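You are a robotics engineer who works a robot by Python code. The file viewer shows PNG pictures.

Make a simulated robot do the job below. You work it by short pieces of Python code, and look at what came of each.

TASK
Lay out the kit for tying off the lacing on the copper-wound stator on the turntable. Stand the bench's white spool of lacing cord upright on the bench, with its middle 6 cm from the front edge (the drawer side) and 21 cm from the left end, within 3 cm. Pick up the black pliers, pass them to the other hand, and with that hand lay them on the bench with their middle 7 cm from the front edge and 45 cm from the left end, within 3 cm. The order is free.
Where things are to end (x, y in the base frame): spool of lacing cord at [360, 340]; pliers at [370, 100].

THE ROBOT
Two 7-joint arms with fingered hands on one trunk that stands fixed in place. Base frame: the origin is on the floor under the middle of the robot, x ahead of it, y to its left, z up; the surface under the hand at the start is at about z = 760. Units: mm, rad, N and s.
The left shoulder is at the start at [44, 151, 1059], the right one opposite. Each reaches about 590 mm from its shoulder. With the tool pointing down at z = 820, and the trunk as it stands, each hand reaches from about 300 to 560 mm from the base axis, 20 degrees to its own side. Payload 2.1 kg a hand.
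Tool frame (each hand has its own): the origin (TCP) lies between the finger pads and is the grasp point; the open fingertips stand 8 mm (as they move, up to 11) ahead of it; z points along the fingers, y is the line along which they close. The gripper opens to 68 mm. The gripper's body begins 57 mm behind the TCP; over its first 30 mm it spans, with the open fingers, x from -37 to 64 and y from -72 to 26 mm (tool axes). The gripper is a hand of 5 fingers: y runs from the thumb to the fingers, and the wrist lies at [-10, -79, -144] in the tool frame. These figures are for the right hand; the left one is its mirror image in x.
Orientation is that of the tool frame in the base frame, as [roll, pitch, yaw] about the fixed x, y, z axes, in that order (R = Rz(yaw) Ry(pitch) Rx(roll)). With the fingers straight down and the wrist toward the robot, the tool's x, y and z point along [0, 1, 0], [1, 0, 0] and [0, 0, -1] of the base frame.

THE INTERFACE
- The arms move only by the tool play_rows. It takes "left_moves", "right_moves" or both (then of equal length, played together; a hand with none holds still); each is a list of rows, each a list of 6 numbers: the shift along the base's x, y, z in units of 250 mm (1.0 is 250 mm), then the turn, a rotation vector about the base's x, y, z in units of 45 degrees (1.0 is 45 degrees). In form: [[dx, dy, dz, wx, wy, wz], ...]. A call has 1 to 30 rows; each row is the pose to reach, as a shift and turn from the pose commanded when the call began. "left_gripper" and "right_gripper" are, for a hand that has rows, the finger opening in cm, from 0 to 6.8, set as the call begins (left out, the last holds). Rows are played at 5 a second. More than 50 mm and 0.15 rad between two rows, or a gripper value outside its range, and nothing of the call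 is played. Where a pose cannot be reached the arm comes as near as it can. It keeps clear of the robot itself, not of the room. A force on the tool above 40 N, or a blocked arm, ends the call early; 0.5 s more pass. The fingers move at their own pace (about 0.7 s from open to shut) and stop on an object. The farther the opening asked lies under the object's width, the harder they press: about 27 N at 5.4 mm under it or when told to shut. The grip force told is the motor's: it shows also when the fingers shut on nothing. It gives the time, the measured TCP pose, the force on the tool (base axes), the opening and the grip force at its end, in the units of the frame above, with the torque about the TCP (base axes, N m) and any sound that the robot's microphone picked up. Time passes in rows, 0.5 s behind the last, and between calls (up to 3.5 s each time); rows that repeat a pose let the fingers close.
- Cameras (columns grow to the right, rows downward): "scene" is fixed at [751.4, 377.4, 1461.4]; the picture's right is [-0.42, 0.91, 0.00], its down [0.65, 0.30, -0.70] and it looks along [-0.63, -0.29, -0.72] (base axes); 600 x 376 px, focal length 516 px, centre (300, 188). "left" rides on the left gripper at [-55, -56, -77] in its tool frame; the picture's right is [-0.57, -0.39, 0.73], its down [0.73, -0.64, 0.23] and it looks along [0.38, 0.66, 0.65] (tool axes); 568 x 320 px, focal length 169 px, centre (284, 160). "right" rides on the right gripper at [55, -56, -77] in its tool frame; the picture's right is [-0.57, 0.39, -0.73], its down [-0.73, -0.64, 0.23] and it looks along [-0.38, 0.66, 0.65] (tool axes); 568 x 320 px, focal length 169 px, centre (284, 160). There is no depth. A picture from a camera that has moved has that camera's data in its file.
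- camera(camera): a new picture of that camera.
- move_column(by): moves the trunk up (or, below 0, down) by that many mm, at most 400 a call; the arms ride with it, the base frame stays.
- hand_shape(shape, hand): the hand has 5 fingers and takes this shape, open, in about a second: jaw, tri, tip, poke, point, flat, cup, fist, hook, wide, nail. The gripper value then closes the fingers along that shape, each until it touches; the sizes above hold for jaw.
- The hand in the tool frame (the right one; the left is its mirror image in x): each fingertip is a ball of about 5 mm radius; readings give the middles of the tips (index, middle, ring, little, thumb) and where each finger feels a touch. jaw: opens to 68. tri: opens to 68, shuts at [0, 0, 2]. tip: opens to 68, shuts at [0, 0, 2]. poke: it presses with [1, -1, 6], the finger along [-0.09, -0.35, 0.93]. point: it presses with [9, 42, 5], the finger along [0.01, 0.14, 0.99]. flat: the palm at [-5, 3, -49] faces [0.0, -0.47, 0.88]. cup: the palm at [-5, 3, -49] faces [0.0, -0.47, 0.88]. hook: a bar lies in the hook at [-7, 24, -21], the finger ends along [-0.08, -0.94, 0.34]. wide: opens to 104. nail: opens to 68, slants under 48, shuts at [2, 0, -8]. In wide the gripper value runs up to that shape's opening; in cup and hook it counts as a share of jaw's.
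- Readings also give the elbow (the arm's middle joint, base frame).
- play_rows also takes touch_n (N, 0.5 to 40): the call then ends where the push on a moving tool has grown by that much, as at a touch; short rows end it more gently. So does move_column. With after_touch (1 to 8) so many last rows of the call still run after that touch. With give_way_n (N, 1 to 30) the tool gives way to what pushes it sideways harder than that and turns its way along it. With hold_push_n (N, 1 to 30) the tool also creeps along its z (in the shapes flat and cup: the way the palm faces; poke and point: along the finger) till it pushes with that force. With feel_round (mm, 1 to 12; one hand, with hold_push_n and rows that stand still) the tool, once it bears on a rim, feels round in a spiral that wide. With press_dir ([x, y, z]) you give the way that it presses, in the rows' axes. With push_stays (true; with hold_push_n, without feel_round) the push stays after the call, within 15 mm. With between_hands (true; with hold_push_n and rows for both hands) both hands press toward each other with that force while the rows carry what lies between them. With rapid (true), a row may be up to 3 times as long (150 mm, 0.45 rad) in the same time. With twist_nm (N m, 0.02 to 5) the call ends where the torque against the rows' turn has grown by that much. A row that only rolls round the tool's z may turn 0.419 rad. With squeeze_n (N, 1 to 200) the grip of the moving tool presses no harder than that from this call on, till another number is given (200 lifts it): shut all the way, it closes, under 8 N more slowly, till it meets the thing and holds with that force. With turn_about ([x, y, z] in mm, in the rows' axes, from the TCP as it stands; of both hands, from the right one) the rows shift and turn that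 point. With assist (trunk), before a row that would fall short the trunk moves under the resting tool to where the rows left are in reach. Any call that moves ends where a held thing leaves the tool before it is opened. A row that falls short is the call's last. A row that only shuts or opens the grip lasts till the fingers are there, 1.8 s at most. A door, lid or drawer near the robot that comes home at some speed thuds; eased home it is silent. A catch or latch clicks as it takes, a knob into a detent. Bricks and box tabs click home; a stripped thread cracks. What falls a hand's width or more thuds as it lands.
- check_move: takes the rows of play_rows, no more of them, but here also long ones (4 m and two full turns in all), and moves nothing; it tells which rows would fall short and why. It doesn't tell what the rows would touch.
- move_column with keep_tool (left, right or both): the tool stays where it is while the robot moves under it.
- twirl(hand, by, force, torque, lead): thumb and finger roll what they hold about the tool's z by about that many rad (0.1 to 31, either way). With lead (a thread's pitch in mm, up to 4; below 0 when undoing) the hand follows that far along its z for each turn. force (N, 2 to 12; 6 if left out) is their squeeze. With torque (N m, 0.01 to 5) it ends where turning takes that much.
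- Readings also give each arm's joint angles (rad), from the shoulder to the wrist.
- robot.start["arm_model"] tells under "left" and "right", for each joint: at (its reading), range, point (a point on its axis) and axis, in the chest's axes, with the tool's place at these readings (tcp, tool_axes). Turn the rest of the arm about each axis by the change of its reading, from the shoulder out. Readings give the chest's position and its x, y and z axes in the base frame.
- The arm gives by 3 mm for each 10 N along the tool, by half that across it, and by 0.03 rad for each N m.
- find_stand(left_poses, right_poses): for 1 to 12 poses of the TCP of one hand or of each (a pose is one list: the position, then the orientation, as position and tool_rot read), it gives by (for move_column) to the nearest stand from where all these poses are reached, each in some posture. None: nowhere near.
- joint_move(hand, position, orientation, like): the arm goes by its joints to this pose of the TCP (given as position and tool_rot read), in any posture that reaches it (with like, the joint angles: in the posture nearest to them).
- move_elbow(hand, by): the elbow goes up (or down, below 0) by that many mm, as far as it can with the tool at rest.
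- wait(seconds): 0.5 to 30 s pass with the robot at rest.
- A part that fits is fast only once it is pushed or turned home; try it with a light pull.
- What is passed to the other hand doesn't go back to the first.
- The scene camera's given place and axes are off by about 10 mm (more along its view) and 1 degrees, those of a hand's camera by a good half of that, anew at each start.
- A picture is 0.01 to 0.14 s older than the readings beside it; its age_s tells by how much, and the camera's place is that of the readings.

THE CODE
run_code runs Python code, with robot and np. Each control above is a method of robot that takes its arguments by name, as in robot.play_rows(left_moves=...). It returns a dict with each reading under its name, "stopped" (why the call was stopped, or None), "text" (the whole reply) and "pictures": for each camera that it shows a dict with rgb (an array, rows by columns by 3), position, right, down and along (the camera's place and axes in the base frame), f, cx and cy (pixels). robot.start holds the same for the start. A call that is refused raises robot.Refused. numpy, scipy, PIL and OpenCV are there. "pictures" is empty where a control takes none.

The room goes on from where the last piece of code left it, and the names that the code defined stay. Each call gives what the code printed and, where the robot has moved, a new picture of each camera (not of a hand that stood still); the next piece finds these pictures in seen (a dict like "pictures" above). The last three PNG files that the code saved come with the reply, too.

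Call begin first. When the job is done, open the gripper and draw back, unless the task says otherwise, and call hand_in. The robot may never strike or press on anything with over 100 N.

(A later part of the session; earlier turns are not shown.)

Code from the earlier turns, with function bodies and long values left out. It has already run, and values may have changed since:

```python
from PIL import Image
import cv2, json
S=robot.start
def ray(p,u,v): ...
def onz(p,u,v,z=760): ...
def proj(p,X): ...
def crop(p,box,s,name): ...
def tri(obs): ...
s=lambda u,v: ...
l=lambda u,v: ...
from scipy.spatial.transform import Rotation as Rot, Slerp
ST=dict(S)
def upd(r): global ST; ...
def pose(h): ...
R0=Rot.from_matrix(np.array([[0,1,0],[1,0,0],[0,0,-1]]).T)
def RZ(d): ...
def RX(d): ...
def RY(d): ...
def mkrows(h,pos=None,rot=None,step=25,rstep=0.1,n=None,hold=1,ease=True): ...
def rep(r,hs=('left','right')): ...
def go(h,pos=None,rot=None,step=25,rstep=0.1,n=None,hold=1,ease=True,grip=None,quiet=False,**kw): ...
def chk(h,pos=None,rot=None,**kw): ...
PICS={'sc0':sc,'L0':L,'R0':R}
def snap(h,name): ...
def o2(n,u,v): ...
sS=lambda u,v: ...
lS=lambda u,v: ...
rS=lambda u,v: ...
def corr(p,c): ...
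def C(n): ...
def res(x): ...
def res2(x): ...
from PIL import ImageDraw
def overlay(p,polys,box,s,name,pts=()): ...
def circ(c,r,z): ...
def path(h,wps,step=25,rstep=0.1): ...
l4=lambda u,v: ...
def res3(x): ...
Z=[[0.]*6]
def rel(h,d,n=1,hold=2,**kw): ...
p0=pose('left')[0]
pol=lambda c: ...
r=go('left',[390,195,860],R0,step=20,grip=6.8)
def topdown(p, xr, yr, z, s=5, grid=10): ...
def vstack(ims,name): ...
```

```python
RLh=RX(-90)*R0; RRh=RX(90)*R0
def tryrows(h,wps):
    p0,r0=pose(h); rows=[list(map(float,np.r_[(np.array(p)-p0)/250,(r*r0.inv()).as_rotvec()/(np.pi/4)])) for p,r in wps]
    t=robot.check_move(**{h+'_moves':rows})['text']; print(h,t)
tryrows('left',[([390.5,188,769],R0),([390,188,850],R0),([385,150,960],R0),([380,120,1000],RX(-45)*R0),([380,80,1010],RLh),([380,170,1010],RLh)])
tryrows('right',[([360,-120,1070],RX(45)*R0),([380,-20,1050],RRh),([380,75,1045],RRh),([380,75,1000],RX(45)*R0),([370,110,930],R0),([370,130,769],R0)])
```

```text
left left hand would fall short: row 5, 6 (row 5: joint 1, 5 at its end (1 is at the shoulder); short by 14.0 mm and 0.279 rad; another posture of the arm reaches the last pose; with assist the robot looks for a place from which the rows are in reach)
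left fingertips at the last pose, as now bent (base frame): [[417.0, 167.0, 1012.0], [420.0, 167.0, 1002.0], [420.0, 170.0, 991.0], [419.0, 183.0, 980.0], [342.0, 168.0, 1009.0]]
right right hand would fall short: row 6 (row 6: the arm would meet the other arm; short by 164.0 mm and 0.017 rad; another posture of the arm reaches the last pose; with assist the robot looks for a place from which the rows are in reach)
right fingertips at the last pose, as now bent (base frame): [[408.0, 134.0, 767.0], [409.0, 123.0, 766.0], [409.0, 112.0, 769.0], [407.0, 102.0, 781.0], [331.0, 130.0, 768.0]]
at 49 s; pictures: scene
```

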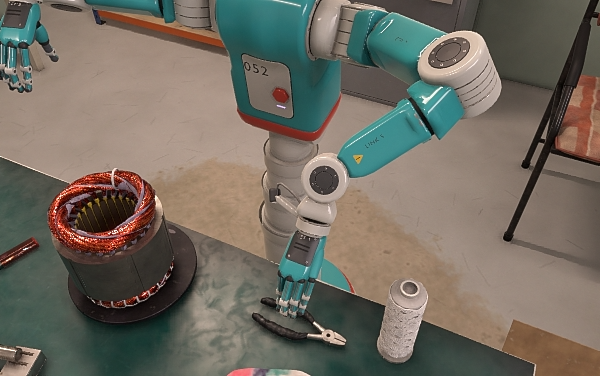

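```python
AM=S['arm_model']
def chest(): return np.array(ST['chest position']),np.array(ST['chest axes']).T
def rotm(a,t):
    K=np.array([[0,-a[2],a[1]],[a[2],0,-a[0]],[-a[1],a[0],0]]);return np.eye(3)+np.sin(t)*K+(1-np.cos(t))*K@K
def fk(h,q,full=False,dz=0):
    m=AM[h];Rm=np.eye(3);t=np.zeros(3);pts=[];axs=[]
    for i in range(7):
        a=np.array(m['axis'][i]);a=a/np.linalg.norm(a);p=np.array(m['point'][i])
        pts.append(Rm@p+t);axs.append(Rm@a)
        Ri=rotm(a,q[i]-m['at'][i]); t=t+Rm@(p-Ri@p); Rm=Rm@Ri
    cp,cR=chest();cp=cp+[0,0,dz]
    P_=cp+cR@(Rm@np.array(m['tcp'])+t);R_=cR@Rm@np.array(m['tool_axes']).T
    if full: return P_,R_,cp+np.array(pts)@cR.T,np.array(axs)@cR.T
    return P_,R_
for h in ('left','right'): print(fk(h,ST[h+'_joint angles'])[0],ST[h+'_position'])
def ik(h,pos,rot,q0,it=60,center=0.0,dz=0):
    rg=np.array(AM[h]['range']);q=np.array(q0,float);Rt=rot.as_matrix()
    for k in range(it):
        p,Rm,pts,ax=fk(h,q,True,dz)
        e=np.r_[(np.array(pos)-p)/300,Rot.from_matrix(Rt@Rm.T).as_rotvec()]
        J=np.vstack([np.cross(ax,p-pts).T/300,ax.T])
        Ji=J.T@np.linalg.inv(J@J.T+1e-3*np.eye(6));dq=Ji@e
        if center and k<it-8:
            u=(q-rg.mean(1))/(rg[:,1]-rg[:,0])*2; dq+=-(np.eye(7)-Ji@J)@(u**5)*center
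        dq*=min(1,0.4/np.abs(dq).max()) if np.abs(dq).max()>0 else 1
        q=np.clip(q+dq,rg[:,0],rg[:,1])
        if not center and np.linalg.norm(e)<1e-4: break
    return q,np.linalg.norm(e),np.minimum(q-rg[:,0],rg[:,1]-q).min()
rng=np.random.default_rng(0)
def sols(h,pos,rot,n=30):
    rg=np.array(AM[h]['range']);out=[]
    for i in range(n):
        q,e,mg=ik(h,pos,rot,rng.uniform(rg[:,0],rg[:,1]),it=90,center=0.5)
        if e<3e-3 and not any(np.abs(q-o).max()<0.35 for o in out):
            out.append(q);print('  ',q,'margin',round(mg,2),'elbow',fk(h,q,True)[2][3].round())
    return out
print('L pick');sols('left',[390.5,188,769],R0)
print('L hand');sols('left',[380,80,1010],RLh)
print('R hand');sols('right',[380,75,1045],RRh)
print('R place');sols('right',[370,130,769],R0)
```

```text
[386.87 191.9  861.66] [389.4, 195.4, 861.8]
[ 336.13 -224.75 1059.59] [340.5, -220.4, 1060.3]
L pick
   [ 1.16  1.   -1.53  1.76 -2.55  0.85 -2.01] margin 0.31 elbow [165. 317. 988.]
   [ 0.8   0.94 -1.04  1.76  0.57 -0.98  0.9 ] margin 0.76 elbow [147. 311. 952.]
   [ 0.46  0.7  -0.49  1.76  0.46 -1.16  0.54] margin 0.76 elbow [125. 279. 900.]
L hand
   [ 0.47  0.51 -0.01  1.98  1.53 -0.91  0.94] margin 0.54 elbow [135. 254. 887.]
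   [ 1.62  1.22 -1.76  1.98  0.84  0.26  2.17] margin 0.54 elbow [ 143.  343. 1046.]
   [ 1.72  1.21 -1.88  1.98 -2.2  -0.29 -1.06] margin 0.54 elbow [ 144.  342. 1053.]
   [ 0.49  0.71 -0.17  1.98 -1.48  0.7  -2.21] margin 0.54 elbow [130. 286. 910.]
   [-0.8   2.21  0.41  1.98  1.48  0.7   1.77] margin 0.35 elbow [ 168.  315. 1124.]
R hand
   [ 0.82  0.23 -0.61  1.99  0.7  -0.78  1.65] margin 0.52 elbow [ 201. -190.  906.]
   [ 2.02  0.53 -2.07  1.99 -0.55 -0.58 -2.34] margin 0.49 elbow [ 237. -246. 1111.]
   [ 0.82  0.23 -0.61  1.99 -2.44  0.78 -1.49] margin 0.42 elbow [ 202. -190.  906.]
   [ 2.02  0.53 -2.06  1.99  2.59  0.58  0.79] margin 0.27 elbow [ 237. -247. 1110.]
R place
   [ 1.08 -0.31 -1.46  0.96  0.3  -1.32  1.38] margin 0.09 elbow [212. -64. 945.]
   [ 1.38 -0.34 -1.94  0.96 -2.37  1.16 -1.49] margin 0.06 elbow [230. -59. 988.]
at 49 s; pictures: none, as the robot has not moved
```

```python
r=go('left',[380,200,980],R0,step=25,quiet=True)
r=go('left',[350,210,1030],R0,step=25)
q,e,mg=ik('left',[350,210,1030],R0,[0.8,0.94,-1.04,1.76,0.57,-0.98,0.9],center=0.5,it=90);print(q,e,mg,fk('left',q,True)[2][3])
qa=np.array(ST['left_joint angles'])
for t in np.linspace(0,1,9):
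    p,Rm,pts,_=fk('left',qa+(q-qa)*t,True);print(round(t,2),p.round(),pts[3].round(),pts[5].round())
qL=q
```

```text
stopped: None clock 52.4
left {'position': [349.7, 210.6, 1027.5], 'tool_rot': [3.138, -0.001, 1.574], 'wrist_force': [-1.2, -0.3, 0.3], 'wrist_torque': [-0.01, 0.0, 0.0], 'width': 65.6, 'grasp_force': 0.0, 'joint angles': [-0.262, 2.025, 0.7, 2.063, 1.606, -1.14, 0.84], 'elbow': [102.7, 339.9, 1153.2]}
{"left joints allow a turn about the tool's z of": [2.443, -1.745], 'chest position': [28.1, -1.7, 1057.6]}
[ 1.97  1.23 -1.35  2.03  1.42 -1.52  0.79] 2.1122912952279947e-16 0.4881837677386809 [ 134.42  344.51 1089.15]
0.0 [ 346.  207. 1029.] [ 102.  336. 1152.] [ 265.  217. 1172.]
0.12 [ 335.  251. 1035.] [  75.  348. 1140.] [ 250.  252. 1175.]
0.25 [ 324.  277. 1031.] [  57.  357. 1120.] [ 238.  279. 1171.]
0.38 [ 319.  288. 1021.] [  52.  363. 1097.] [ 233.  295. 1161.]
0.5 [ 321.  283. 1011.] [  59.  365. 1076.] [ 236.  300. 1151.]
0.62 [ 328.  267. 1006.] [  75.  365. 1063.] [ 245.  292. 1146.]
0.75 [ 337.  245. 1008.] [  96.  360. 1060.] [ 257.  273. 1149.]
0.88 [ 345.  224. 1016.] [ 118.  354. 1069.] [ 266.  248. 1159.]
1.0 [ 350.  210. 1030.] [ 134.  345. 1089.] [ 271.  220. 1174.]
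at 52 s; pictures: scene, left
```

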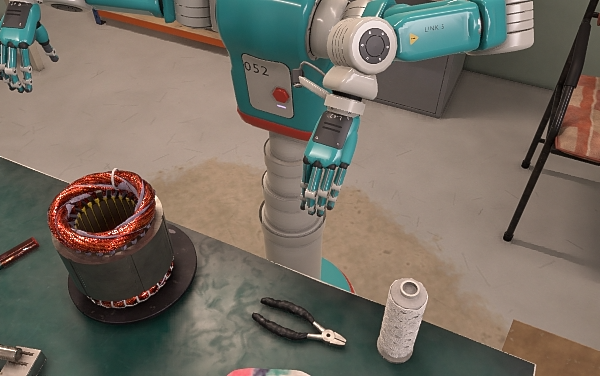

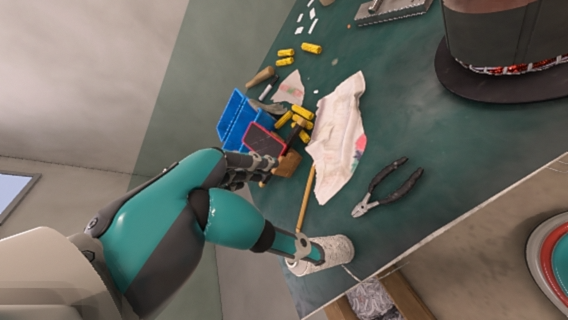

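```python
r=upd(robot.joint_move(hand='left',position=[350,210,1030],orientation=[float(a) for a in R0.as_euler('xyz')],like=[float(a) for a in qL])); rep(r,('left',))
tryrows('left',[([390,188,950],R0),([390.5,188,769],R0),([390,188,850],R0),([385,150,960],R0),([380,120,1000],RX(-45)*R0),([380,80,1010],RLh),([380,170,1010],RLh)])
```

```text
stopped: None clock 55.9
left {'position': [351.0, 209.4, 1031.9], 'tool_rot': [3.141, 0.0, 1.574], 'wrist_force': [-0.5, -0.1, -0.5], 'wrist_torque': [-0.01, 0.03, -0.01], 'width': 65.6, 'grasp_force': 0.1, 'joint angles': [1.506, 1.213, -0.939, 2.107, 1.278, -1.583, 0.806], 'elbow': [136.7, 351.1, 1087.1]}
{'chest position': [24.7, 0.4, 1087.8]}
left every row is in reach
left fingertips at the last pose, as now bent (base frame): [[415.0, 168.0, 1011.0], [418.0, 168.0, 1001.0], [418.0, 171.0, 990.0], [417.0, 184.0, 979.0], [340.0, 170.0, 1008.0]]
at 56 s; pictures: scene, left
```

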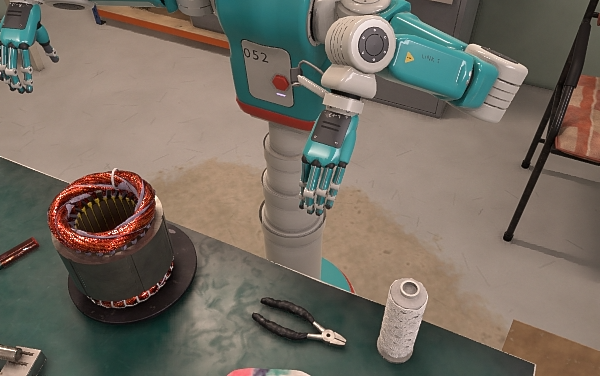

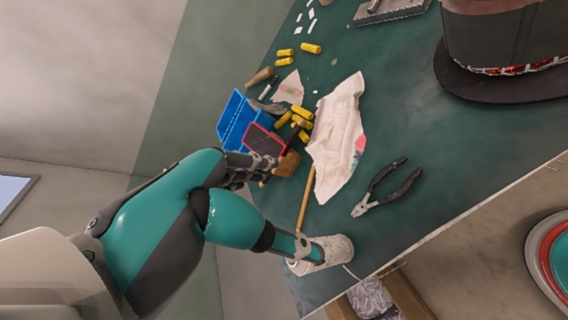

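```python
r=go('left',[390.5,188,900],R0,step=22,grip=6.8,squeeze_n=200,quiet=True)
r=go('left',[390.5,188,805],R0,step=15,hold=2)
snap('left','L10')
pl=[(377.5,131),(368,146),(363,172),(363,192),(367,205),(377,222),(382,240),(380.5,256),(386,277),(394,277),(399.5,256),(398,240),(404,222),(414,205),(418,192),(418,172),(412.5,146),(405,131)]
pL_,rL_=pose('left')
overlay(C('L10'),[[(a,b,766) for a,b in pl]],(220,60,480,320),4,'a.png',pts=[pL_+rL_.apply(t) for t in ST['left_fingertips']])
print(ST['left_fingertips'])
def ft(h,n=8):
    Fs=[];Ts=[]
    for i in range(n):
        r=upd(robot.wait(seconds=0.5));Fs.append(r[h+'_mean force']);Ts.append(r[h+'_wrist_torque'])
    return np.mean(Fs,0),np.mean(Ts,0),np.std(Ts,0)/np.sqrt(n)
np.set_printoptions(precision=3)
print(ft('left',8))
```

```text
stopped: None clock 60.4
left {'position': [390.6, 188.3, 806.3], 'tool_rot': [-3.137, -0.002, 1.573], 'wrist_force': [-1.0, 0.3, 0.5], 'mean force': [0.17, 0.0, -0.19], 'wrist_torque': [0.03, -0.01, 0.01], 'width': 65.6, 'grasp_force': 0.0, 'joint angles': [0.96, 0.993, -1.237, 1.806, 0.602, -0.981, 1.002], 'elbow': [154.7, 319.3, 997.0]}
{"left joints allow a turn about the tool's z of": [1.92, -2.443], 'chest position': [26.1, 0.0, 1082.8]}
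[[-2.9, 36.0, 4.0], [7.0, 38.5, 3.7], [17.0, 39.3, 0.7], [29.2, 38.5, -13.6], [-0.7, -38.5, 0.9]]
(array([-0.107,  0.042,  0.009]), array([ 0.009, -0.019, -0.002]), array([0.005, 0.008, 0.009]))
at 65 s; pictures: scene, left, a.png
```

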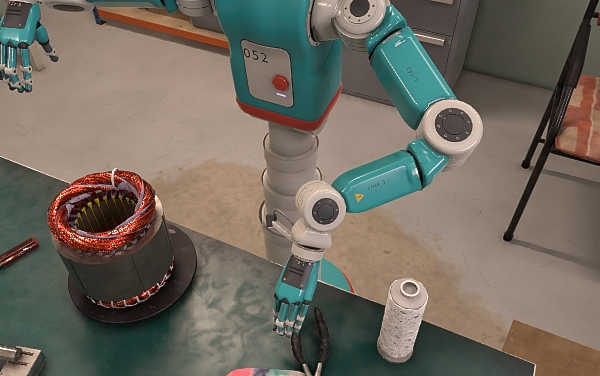

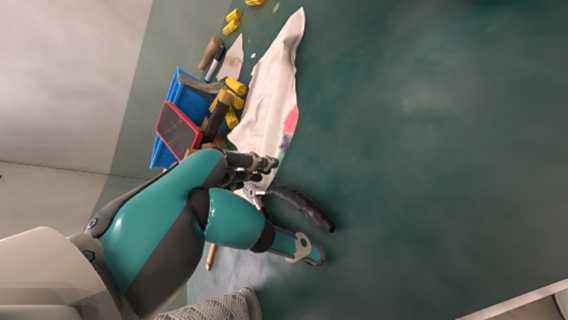

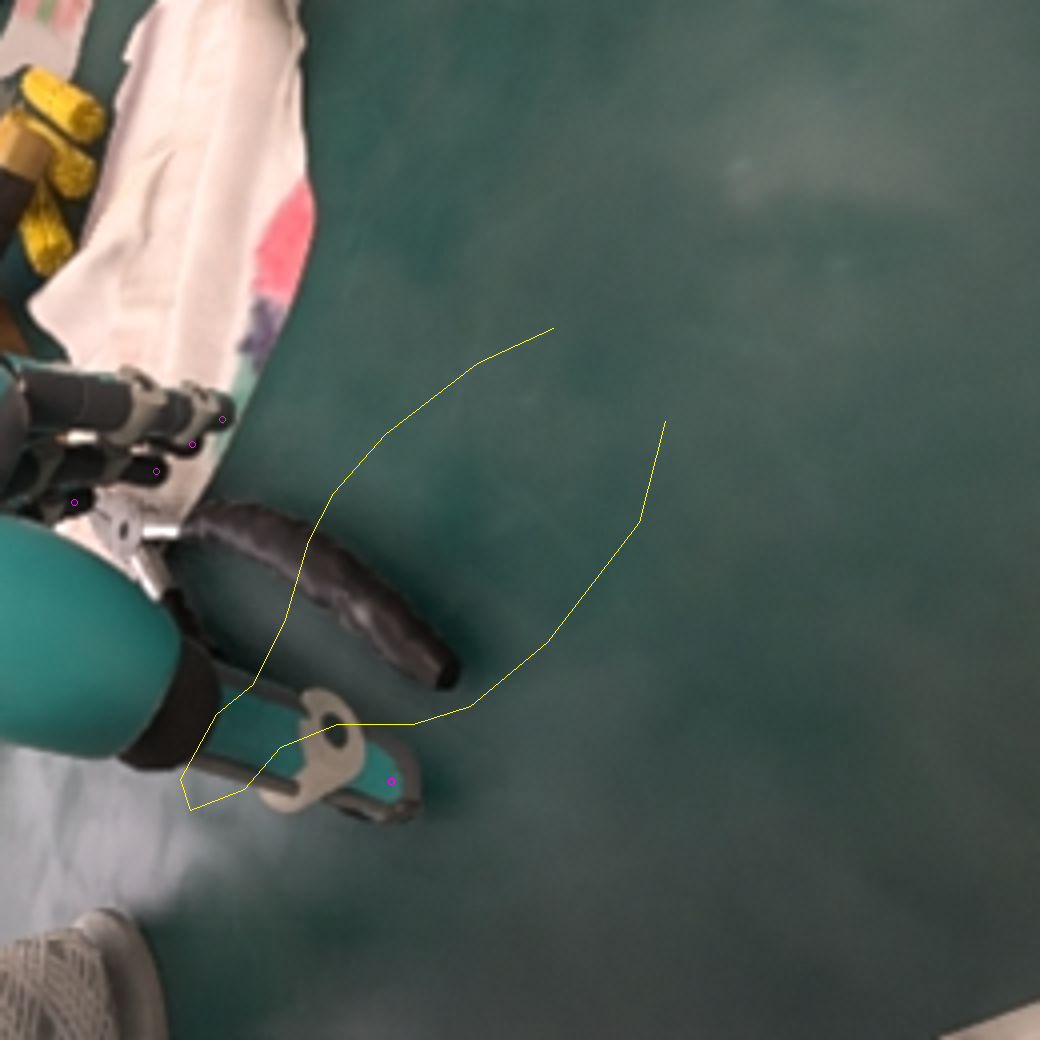

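```python
snap('scene','sc3')
r=go('left',[400,190,900],R0,step=20,hold=2)
snap('left','L11');snap('scene','sc4')
r=upd(robot.wait(seconds=2)); print(r['text'][-400:]); snap('left','L12');snap('scene','sc5')
crop(PICS['sc4'],(200,260,460,376),4,'b.png')
vstack([topdown(C(n),(350,540),(150,390),767,s=3) for n in ['L12','sc5']],'a.png')
crop(PICS['L12'],(150,40,480,320),3,'c.png')
```

```text
stopped: None clock 66.5
left {'position': [401.1, 188.5, 898.8], 'tool_rot': [3.134, 0.001, 1.572], 'wrist_force': [0.4, 0.4, 0.0], 'mean force': [0.05, 0.22, 0.14], 'wrist_torque': [0.01, -0.06, 0.01], 'width': 65.6, 'grasp_force': 0.1, 'joint angles': [1.169, 1.049, -1.117, 1.932, 0.857, -1.222, 0.883], 'elbow': [157.8, 329.3, 1029.9]}
{"left joints allow a turn about the tool's z of": [2.094, -2.618], 'chest position': [26.1, 0.0, 1082.8]}
ape: jaw
right_fingertips: [[4.4, 37.0, 2.1], [-7.4, 38.5, 3.2], [-18.4, 39.1, -0.5], [-27.9, 36.3, -11.8], [-0.3, -38.7, 0.7]]
right_joint angles: [1.461, 1.22, -0.712, 1.988, -1.66, 1.62, -2.705]
right_elbow: [135.5, -349.5, 1080.9]
trunk travel left (down, up): [-322.0, 582.0]
chest position: [26.1, 0.1, 1082.8]
chest axes: [[0.9949, 0.0, -0.1005], [0.0, 1.0, 0.0001], [0.1005, -0.0001, 0.9949]]
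at 69 s; pictures: scene, left, b.png, a.png, c.png
```

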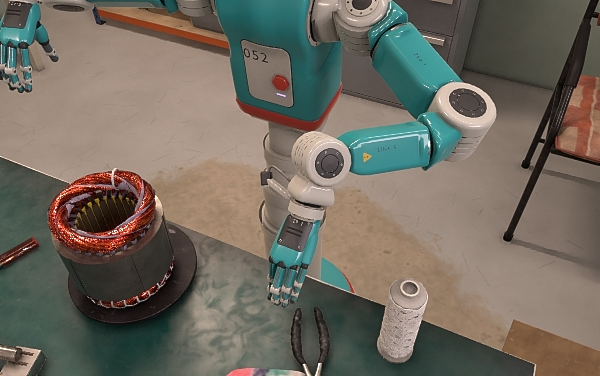

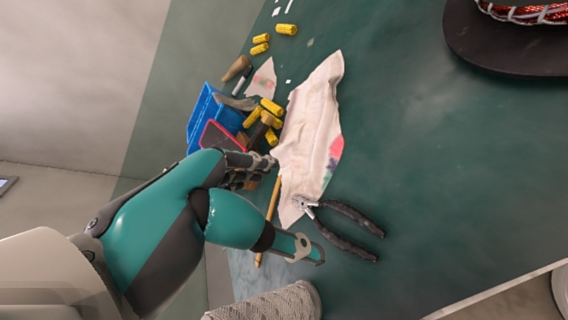

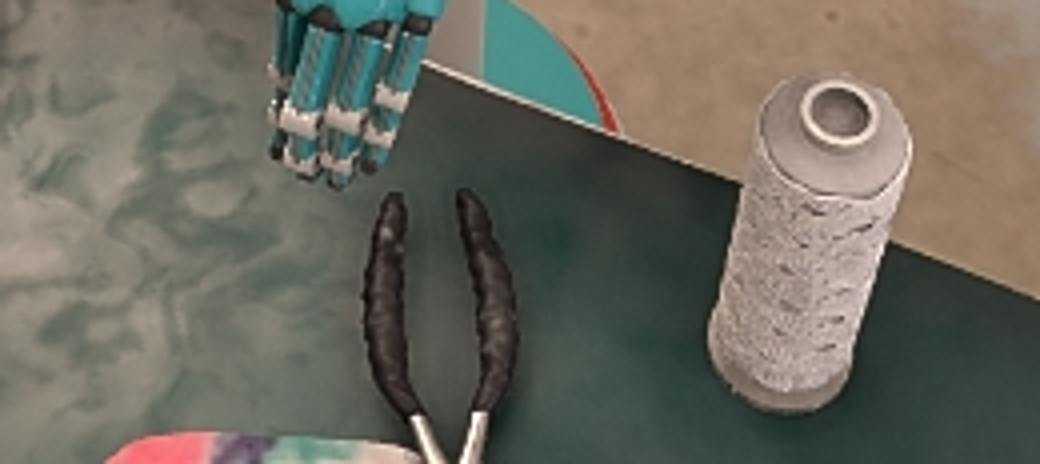

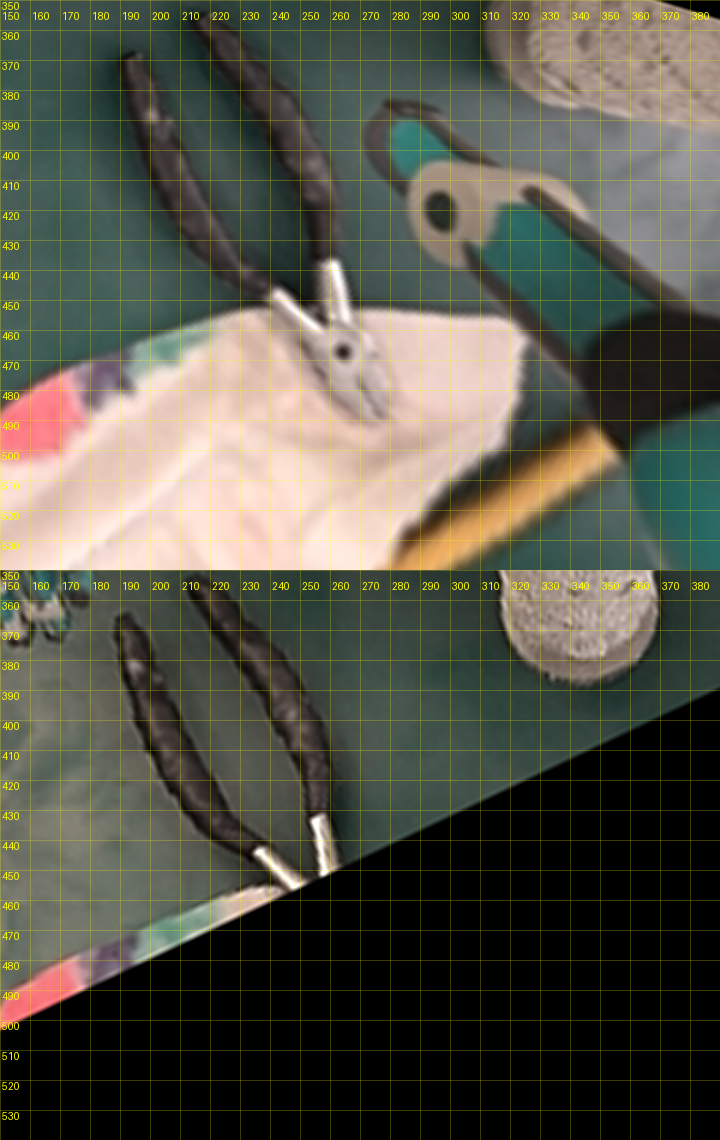

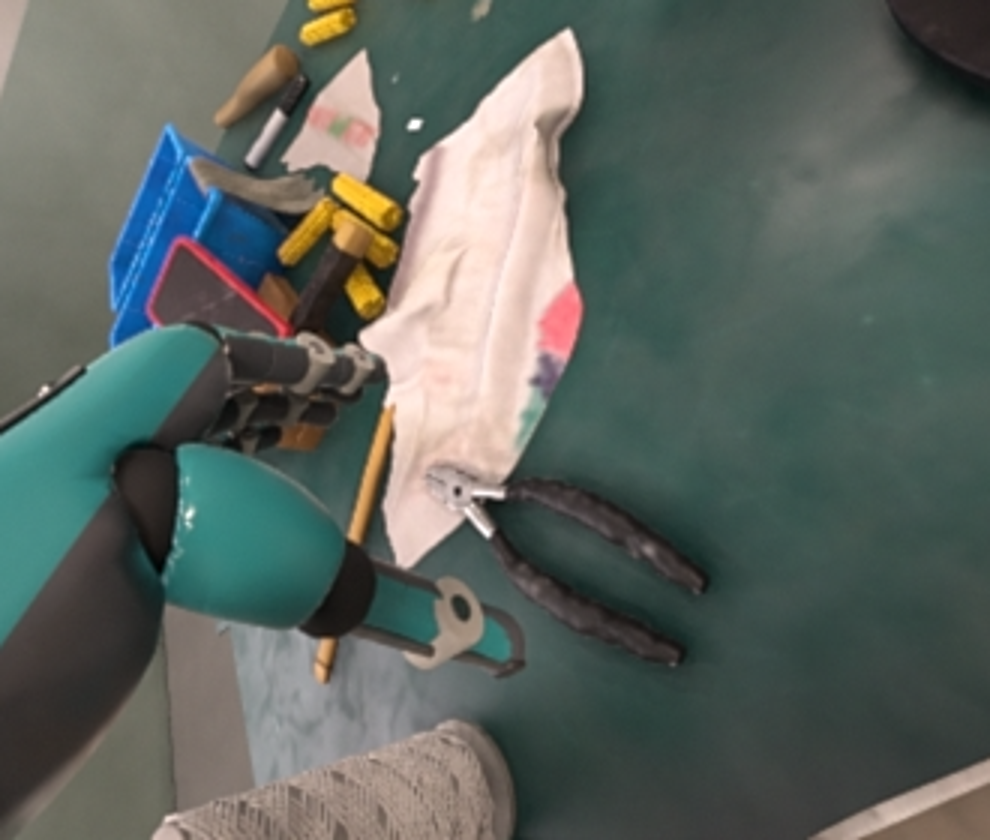

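```python
top=tri([(C('L8'),320.75,206),(C('sc4'),409.75,288.25)]);print(top, onz(C('L8'),320.75,206,909),onz(C('sc4'),409.75,288.25,909))
Rp=RZ(-61.4)*R0
print('pliers pick'); sols('left',[409.5,231.3,769],Rp,n=15)
tryrows('left',[([400,200,990],R0),([361,341,990],RZ(5)*R0),([361,341,880],RZ(5)*R0),([361,341,905],RZ(5)*R0),([375,445,905],RZ(10)*R0),([375,445,880],RZ(10)*R0),([375,445,970],RZ(10)*R0),([400,230,970],Rp),([409.5,231.3,769],Rp)])
print([onz(C('L8'),u,v) for u,v in [(405,318)]],[onz(C('R2'),u/2,v/2) for u,v in [(360,0),(500,98)]], onz(C('sc4'),535,364))
```

```text
(array([359.9, 342. , 912.3]), [0.1, 0.1]) [362.06  342.704 909.   ] [357.496 341.925 909.   ]
pliers pick
   [ 1.067  0.734 -1.203  0.751 -1.147  1.004  1.735] margin 0.72 elbow [194. 278. 989.]
   [ 0.856  0.581 -0.464  0.751  1.377 -1.246 -1.375] margin 0.72 elbow [188. 259. 960.]
   [1.363 0.066 1.998 0.752 2.101 1.379 0.993] margin 0.47 elbow [ 245.  186. 1007.]
left every row is in reach
left fingertips at the last pose, as now bent (base frame): [[424.0, 199.0, 766.0], [434.0, 201.0, 767.0], [444.0, 206.0, 770.0], [453.0, 213.0, 783.0], [390.0, 266.0, 768.0]]
[array([299.744, 450.094, 760.   ])] [array([345.044, 530.97 , 760.   ]), array([547.521, 553.825, 760.   ])] [298.618 531.664 760.   ]
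at 69 s; pictures: scene
```

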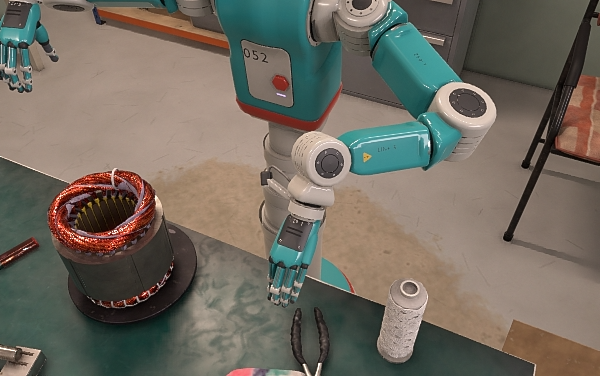

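```python
Rs=RZ(5)*R0
r=go('left',[390,200,975],R0,step=22,quiet=True,grip=5.5)
cs=np.array([360.5,342,0])-Rs.apply([1.5,0,0])
r=go('left',cs+[0,0,975],Rs,step=22,quiet=True,grip=6.8)
r=go('left',cs+[0,0,930],Rs,step=12,hold=2)
snap('left','L13')
pL_,rL_=pose('left')
overlay(C('L13'),pol([360.5,342]),(220,100,480,320),4,'a.png',pts=[pL_+rL_.apply(t) for t in ST['left_fingertips']])
```

```text
stopped: None clock 74.6
left {'position': [359.9, 340.7, 929.7], 'tool_rot': [-3.141, 0.002, 1.658], 'wrist_force': [0.4, 0.3, 0.2], 'mean force': [-0.05, 0.48, -0.16], 'wrist_torque': [0.01, -0.01, 0.01], 'width': 64.3, 'grasp_force': 0.0, 'joint angles': [1.091, 1.529, -1.004, 1.787, 1.3, -0.96, 0.417], 'elbow': [73.5, 366.4, 1076.2]}
{"left joints allow a turn about the tool's z of": [1.571, -2.793], 'chest position': [24.8, 0.2, 1083.9]}
at 75 s; pictures: scene, left, a.png
```

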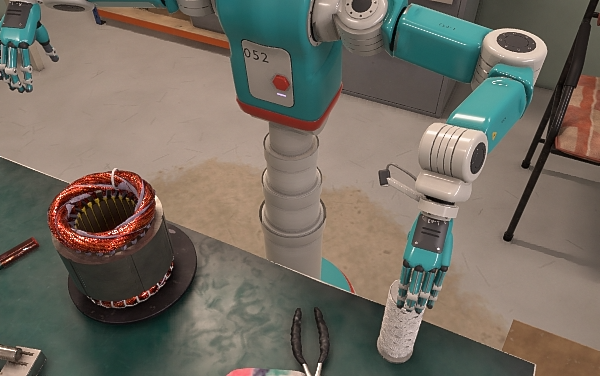

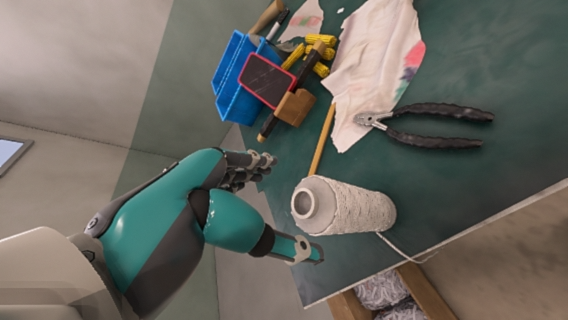

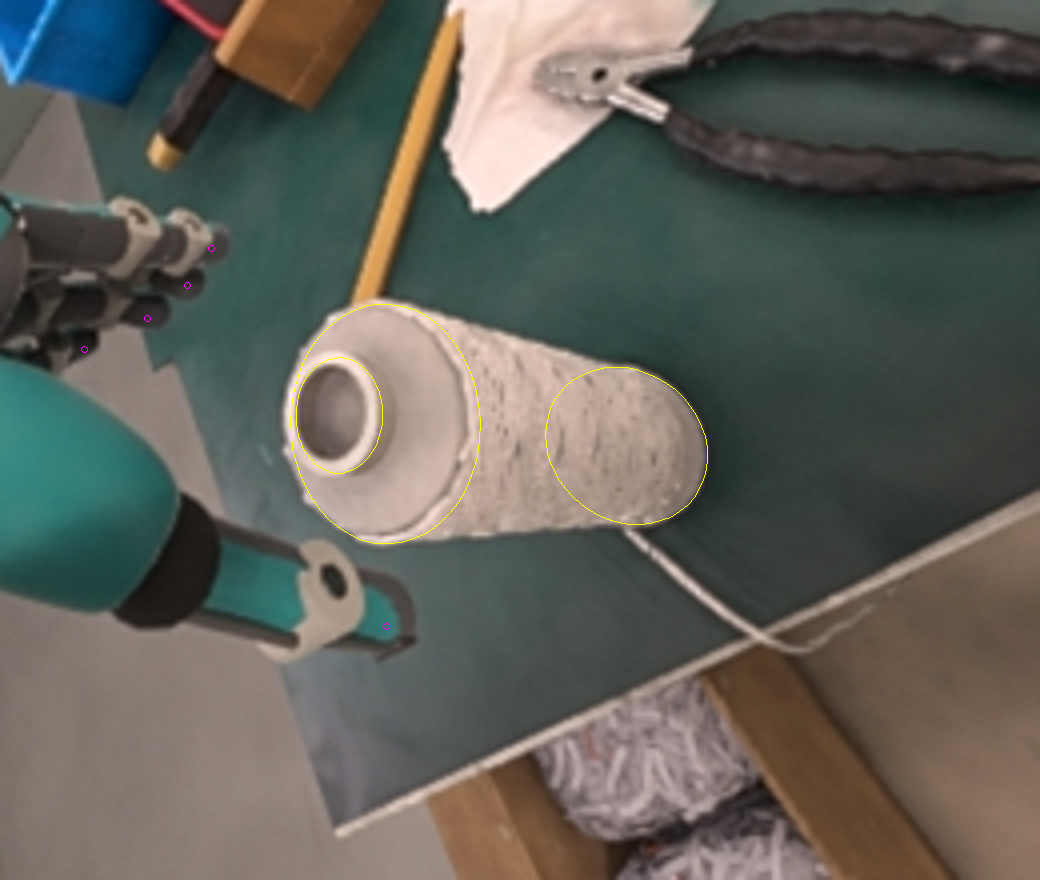

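```python
print('corner',onz(C('L13'),220+336/4,100+830/4),tri([(C('L13'),220+336/4,100+830/4),(C('sc4'),535.5,364)]), onz(C('L13'),220+76/4,100+98/4), onz(C('L13'),220+230/4,100+540/4))
r=go('left',cs+[0,0,880],Rs,step=8,touch_n=4)
if r['stopped'] is None:
    r=upd(robot.play_rows(left_moves=Z*5,left_gripper=0,squeeze_n=5))
    r=upd(robot.play_rows(left_moves=Z*3,left_gripper=0,squeeze_n=16)); rep(r,('left',))
    pg,rg=pose('left')
    if sum(t is not None for t in r['left_touch'])>=3:
        r=rel('left',[0,0,25],n=4,hold=3); rep(r,('left',))
```

```text
corner [301.194 528.632 760.   ] (array([299.9, 531.2, 759.5]), [1.9, 1.9]) [848.349 547.736 760.   ] [423.703 534.959 760.   ]
stopped: None clock 77.1
left {'position': [360.8, 340.8, 879.2], 'tool_rot': [-3.141, 0.002, 1.658], 'wrist_force': [0.4, -0.3, 0.3], 'wrist_torque': [0.03, -0.04, 0.01], 'width': 64.3, 'grasp_force': 0.0, 'joint angles': [0.974, 1.491, -1.08, 1.742, 1.201, -0.778, 0.476], 'elbow': [80.9, 367.1, 1067.0]}
{"left joints allow a turn about the tool's z of": [1.571, -2.618], 'chest position': [24.8, 0.2, 1083.9]}
stopped: None clock 79.9
left {'position': [360.5, 340.9, 879.4], 'tool_rot': [-3.139, 0.002, 1.658], 'wrist_force': [0.0, -0.4, 0.0], 'mean force': [-0.71, 0.2, 0.06], 'wrist_torque': [0.03, 0.06, 0.02], 'width': 38.5, 'grasp_force': 15.9, 'touch': [[-3.5, 24.5, 2.9], [6.5, 23.6, 2.6], [17.4, 18.8, 0.0], None, [-0.9, -23.9, 1.9]], 'joint angles': [0.976, 1.491, -1.08, 1.74, 1.203, -0.78, 0.473], 'elbow': [80.9, 367.1, 1067.0]}
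{"left joints allow a turn about the tool's z of": [1.571, -2.618], 'chest position': [24.5, 0.2, 1083.9]}
stopped: None clock 81.3
left {'position': [360.3, 341.4, 903.3], 'tool_rot': [-3.141, 0.002, 1.658], 'wrist_force': [-0.4, -0.1, -1.6], 'mean force': [-0.37, -0.28, -1.67], 'wrist_torque': [-0.01, -0.01, 0.01], 'width': 36.8, 'grasp_force': 16.0, 'touch': [[-3.6, 23.8, 2.9], [7.5, 23.8, 3.3], [17.1, 20.1, 0.3], None, [1.1, -23.2, 1.9]], 'joint angles': [1.019, 1.517, -1.035, 1.768, 1.255, -0.86, 0.443], 'elbow': [78.7, 367.9, 1073.0]}
{"left joints allow a turn about the tool's z of": [1.571, -2.793], 'chest position': [25.0, 0.5, 1083.9]}
at 81 s; pictures: scene, left
```

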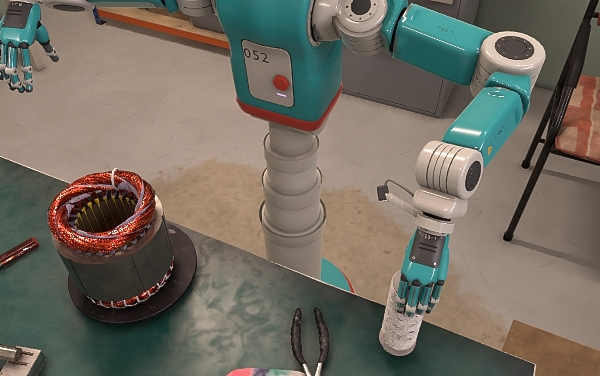

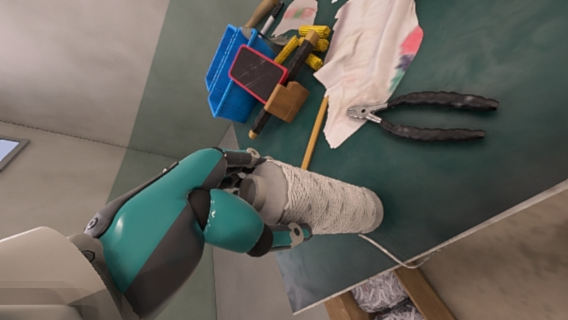

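```python
def setdown_spool(zt):
    p0=pose('left')[0]
    r=rel('left',[0,0,zt-3-p0[2]],n=8,hold=0,touch_n=2.5); print(r['stopped'],r['left_position'])
    for i in range(8):
        r=upd(robot.wait(seconds=0.5)) if i==0 else rel('left',[0,0,-0.5],hold=3)
        print(r['left_position'],r['left_mean force'],r['stopped'])
        if r['left_mean force'][2]>-0.5: return True
    return False
r=go('left',[372,440,903],RZ(10)*R0,step=15,hold=1,quiet=True)
r=go('left',[372,440,886],RZ(10)*R0,step=8,hold=1)
ok=setdown_spool(879.4)
```

```text
stopped: None clock 84.8
left {'position': [372.0, 440.8, 885.5], 'tool_rot': [-3.141, -0.004, 1.75], 'wrist_force': [-0.4, -1.3, -3.2], 'wrist_torque': [0.01, 0.02, -0.01], 'width': 36.8, 'grasp_force': 15.7, 'touch': [[-4.2, 24.1, 2.9], [6.7, 23.7, 3.3], [17.0, 18.3, -0.3], None, [0.9, -23.3, 2.2]], 'joint angles': [1.011, 1.372, -0.974, 1.155, 1.534, -0.831, -0.096], 'elbow': [100.7, 360.0, 1050.9]}
{"left joints allow a turn about the tool's z of": [0.524, -1.92], 'chest position': [26.1, 0.3, 1082.9]}
stopped in row 8 (left hand): the force on the tool changed by as much as was asked; the commanded pose now lies on the row's line, as far along as the tool got [371.1, 441.6, 880.2]
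[371.1, 441.6, 880.1] [-0.24, -0.11, -0.94] None
[371.2, 441.1, 879.4] [-0.4, -0.48, -0.34] None
at 89 s; pictures: scene, left
```

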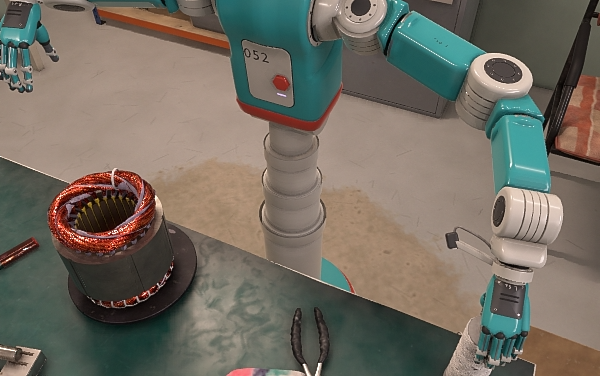

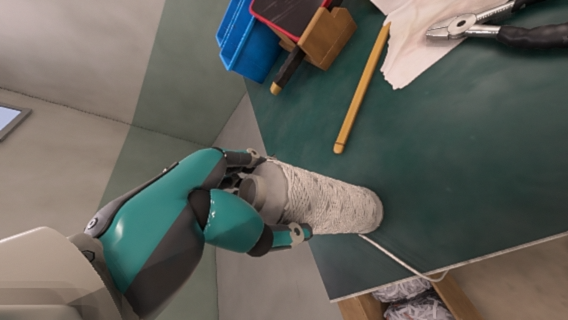

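```python
P_tmp=pose('left')
r=upd(robot.play_rows(left_moves=Z*2,left_gripper=0,squeeze_n=4))
r=upd(robot.play_rows(left_moves=Z*4,left_gripper=6.8)); print(r['left_width'],r.get('left_touch'))
p0=pose('left')[0]
r=go('left',p0+[0,0,80],None,step=10,hold=1,quiet=True); snap('left','L14')
r=go('left',[400,240,970],RZ(-30)*R0,step=25,quiet=True,squeeze_n=200)
r=go('left',[409.5,231.3,880],Rp,step=15,hold=2); snap('left','L15'); snap('scene','sc6')
vstack([topdown(C(n),(340,510),(150,390),767,s=3) for n in ['L15','sc6']],'a.png')
```

```text
63.1 None
stopped: None clock 99.3
left {'position': [408.3, 231.2, 877.6], 'tool_rot': [-3.141, 0.004, 0.506], 'wrist_force': [0.4, -0.5, -0.1], 'mean force': [0.25, 0.35, -0.3], 'wrist_torque': [0.02, 0.0, 0.03], 'width': 63.1, 'grasp_force': 0.0, 'joint angles': [1.122, 0.951, -0.925, 1.239, 1.738, -1.241, -0.962], 'elbow': [170.0, 318.2, 1017.9]}
{"left joints allow a turn about the tool's z of": [0.524, -3.316], 'chest position': [26.2, -0.5, 1080.4]}
at 99 s; pictures: scene, left, a.png
```

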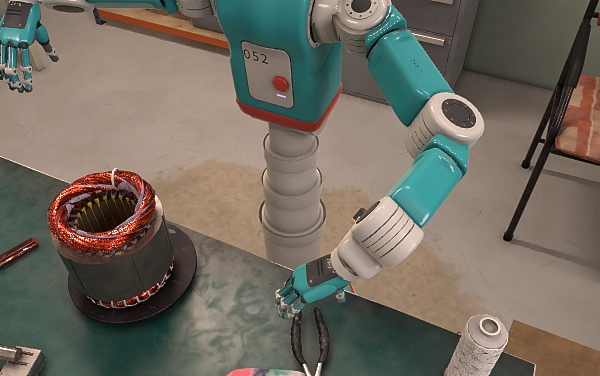

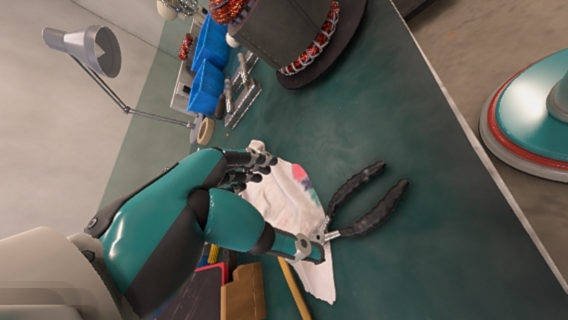

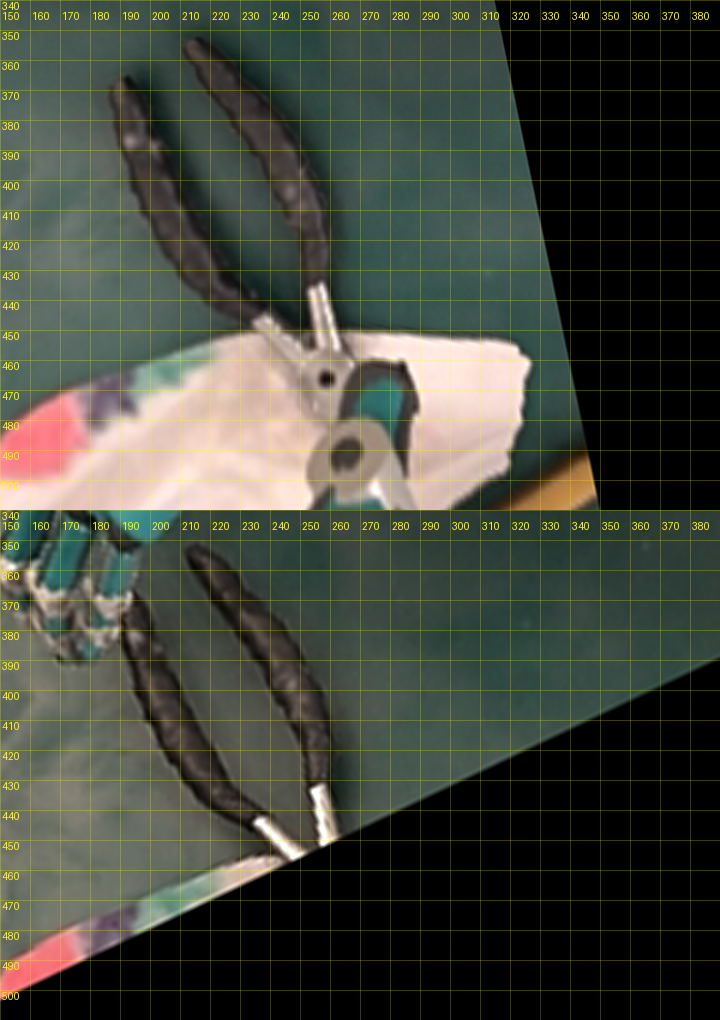

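```python
print(ST['left_fingertips'])
r=upd(robot.hand_shape(shape='jaw',hand='left')); print(r['left_width'],r['left_fingertips'])
def tdobs(n,x_,y_): return (C(n),*proj(C(n),[x_,y_,767]))
piv=tri([tdobs('L15',466,258.7),(C('L13'),220+599/4,100+75/4),(C('L12'),150+458/3,40+492/3)]);print('piv',piv)
t1=tri([tdobs('L15',365.5,190.5),tdobs('L12',367.5,193),tdobs('sc5',365,190.5),(C('L13'),494,118)]);print(t1)
t2=tri([tdobs('L15',353,213),tdobs('sc6',352.5,214),(C('L13'),482,143)]);print(t2)
s1=tri([tdobs('L15',445.5,237),tdobs('L12',447.5,241.5),tdobs('sc6',443,236)]);s2=tri([tdobs('L15',434.5,255.5),tdobs('L12',436.5,260),tdobs('sc6',432,256)]);print(s1,s2)
tm=(t1[0]+t2[0])/2; ax=piv[0]-tm; print(tm,np.linalg.norm(ax),np.degrees(np.arctan2(ax[1],ax[0])),np.degrees(np.arcsin(ax[2]/np.linalg.norm(ax))))
```

```text
[[-3.7, 37.4, 2.5], [8.1, 39.1, 3.0], [18.2, 38.8, 0.4], [28.2, 34.9, -11.0], [0.3, -38.1, 0.9]]
63.1 [[-3.7, 37.4, 2.5], [8.1, 39.1, 3.0], [18.2, 38.8, 0.4], [28.2, 34.9, -11.0], [0.3, -38.1, 0.9]]
piv (array([462.6, 259.6, 773.8]), [1.6, 1.2, 0.4])
(array([366.7, 191.6, 770.6]), [1.9, 0.4, 0.3, 1.4])
(array([354.2, 214.2, 770.3]), [1.8, 0.5, 1.6])
(array([444.3, 237.6, 771.5]), [1.4, 1.5, 1.0]) (array([433.5, 256.4, 771.1]), [1.5, 1.3, 0.4])
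[360.45 202.9  770.45] 116.87914698525144 29.033169090906544 1.642441414283921
at 100 s; pictures: scene
```

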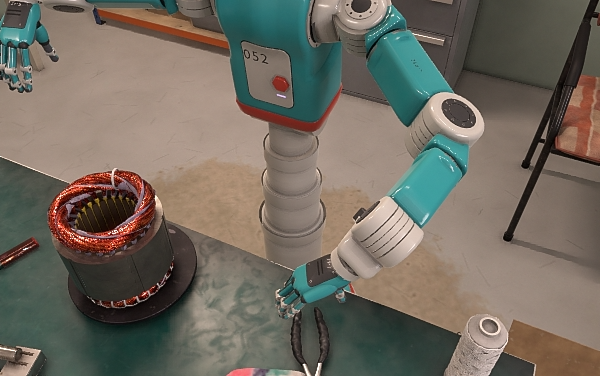

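```python
ang=29.0; ua=np.array([np.cos(np.radians(ang)),np.sin(np.radians(ang)),0]); Rp=RZ(ang-90)*R0
tm=np.array([360,202.7,0]); g=tm+55*ua
# outline in pliers coords: s from handle tips, w across
PL=[(b-131,a-390.5) for a,b in pl]
def plpoly(o,us,uw): return [o+us*s_+uw*w_ for s_,w_ in PL]
r=go('left',g+[0,0,797],Rp,step=14,hold=2); snap('left','L16'); snap('scene','sc7')
pL_,rL_=pose('left'); uw=Rp.apply([0,1,0])
overlay(C('L16'),[plpoly(tm+[0,0,767],ua,uw)],(220,100,440,320),5,'a.png',pts=[pL_+rL_.apply(t) for t in ST['left_fingertips']])
overlay(C('sc7'),[plpoly(tm+[0,0,767],ua,uw)],(250,270,380,376),7,'b.png',pts=[pL_+rL_.apply(t) for t in ST['left_fingertips']])
```

```text
stopped: None clock 102.7
left {'position': [407.6, 229.6, 796.6], 'tool_rot': [-3.141, -0.007, 0.504], 'wrist_force': [-0.2, 0.9, 0.5], 'mean force': [0.15, -0.2, 0.2], 'wrist_torque': [-0.01, 0.01, 0.0], 'width': 63.1, 'grasp_force': 0.1, 'joint angles': [0.958, 0.829, -0.922, 1.042, 1.726, -1.086, -1.171], 'elbow': [176.9, 300.4, 984.2]}
{"left joints allow a turn about the tool's z of": [0.349, -3.142], 'chest position': [26.2, -0.6, 1080.4]}
at 103 s; pictures: scene, left, a.png, b.png
```

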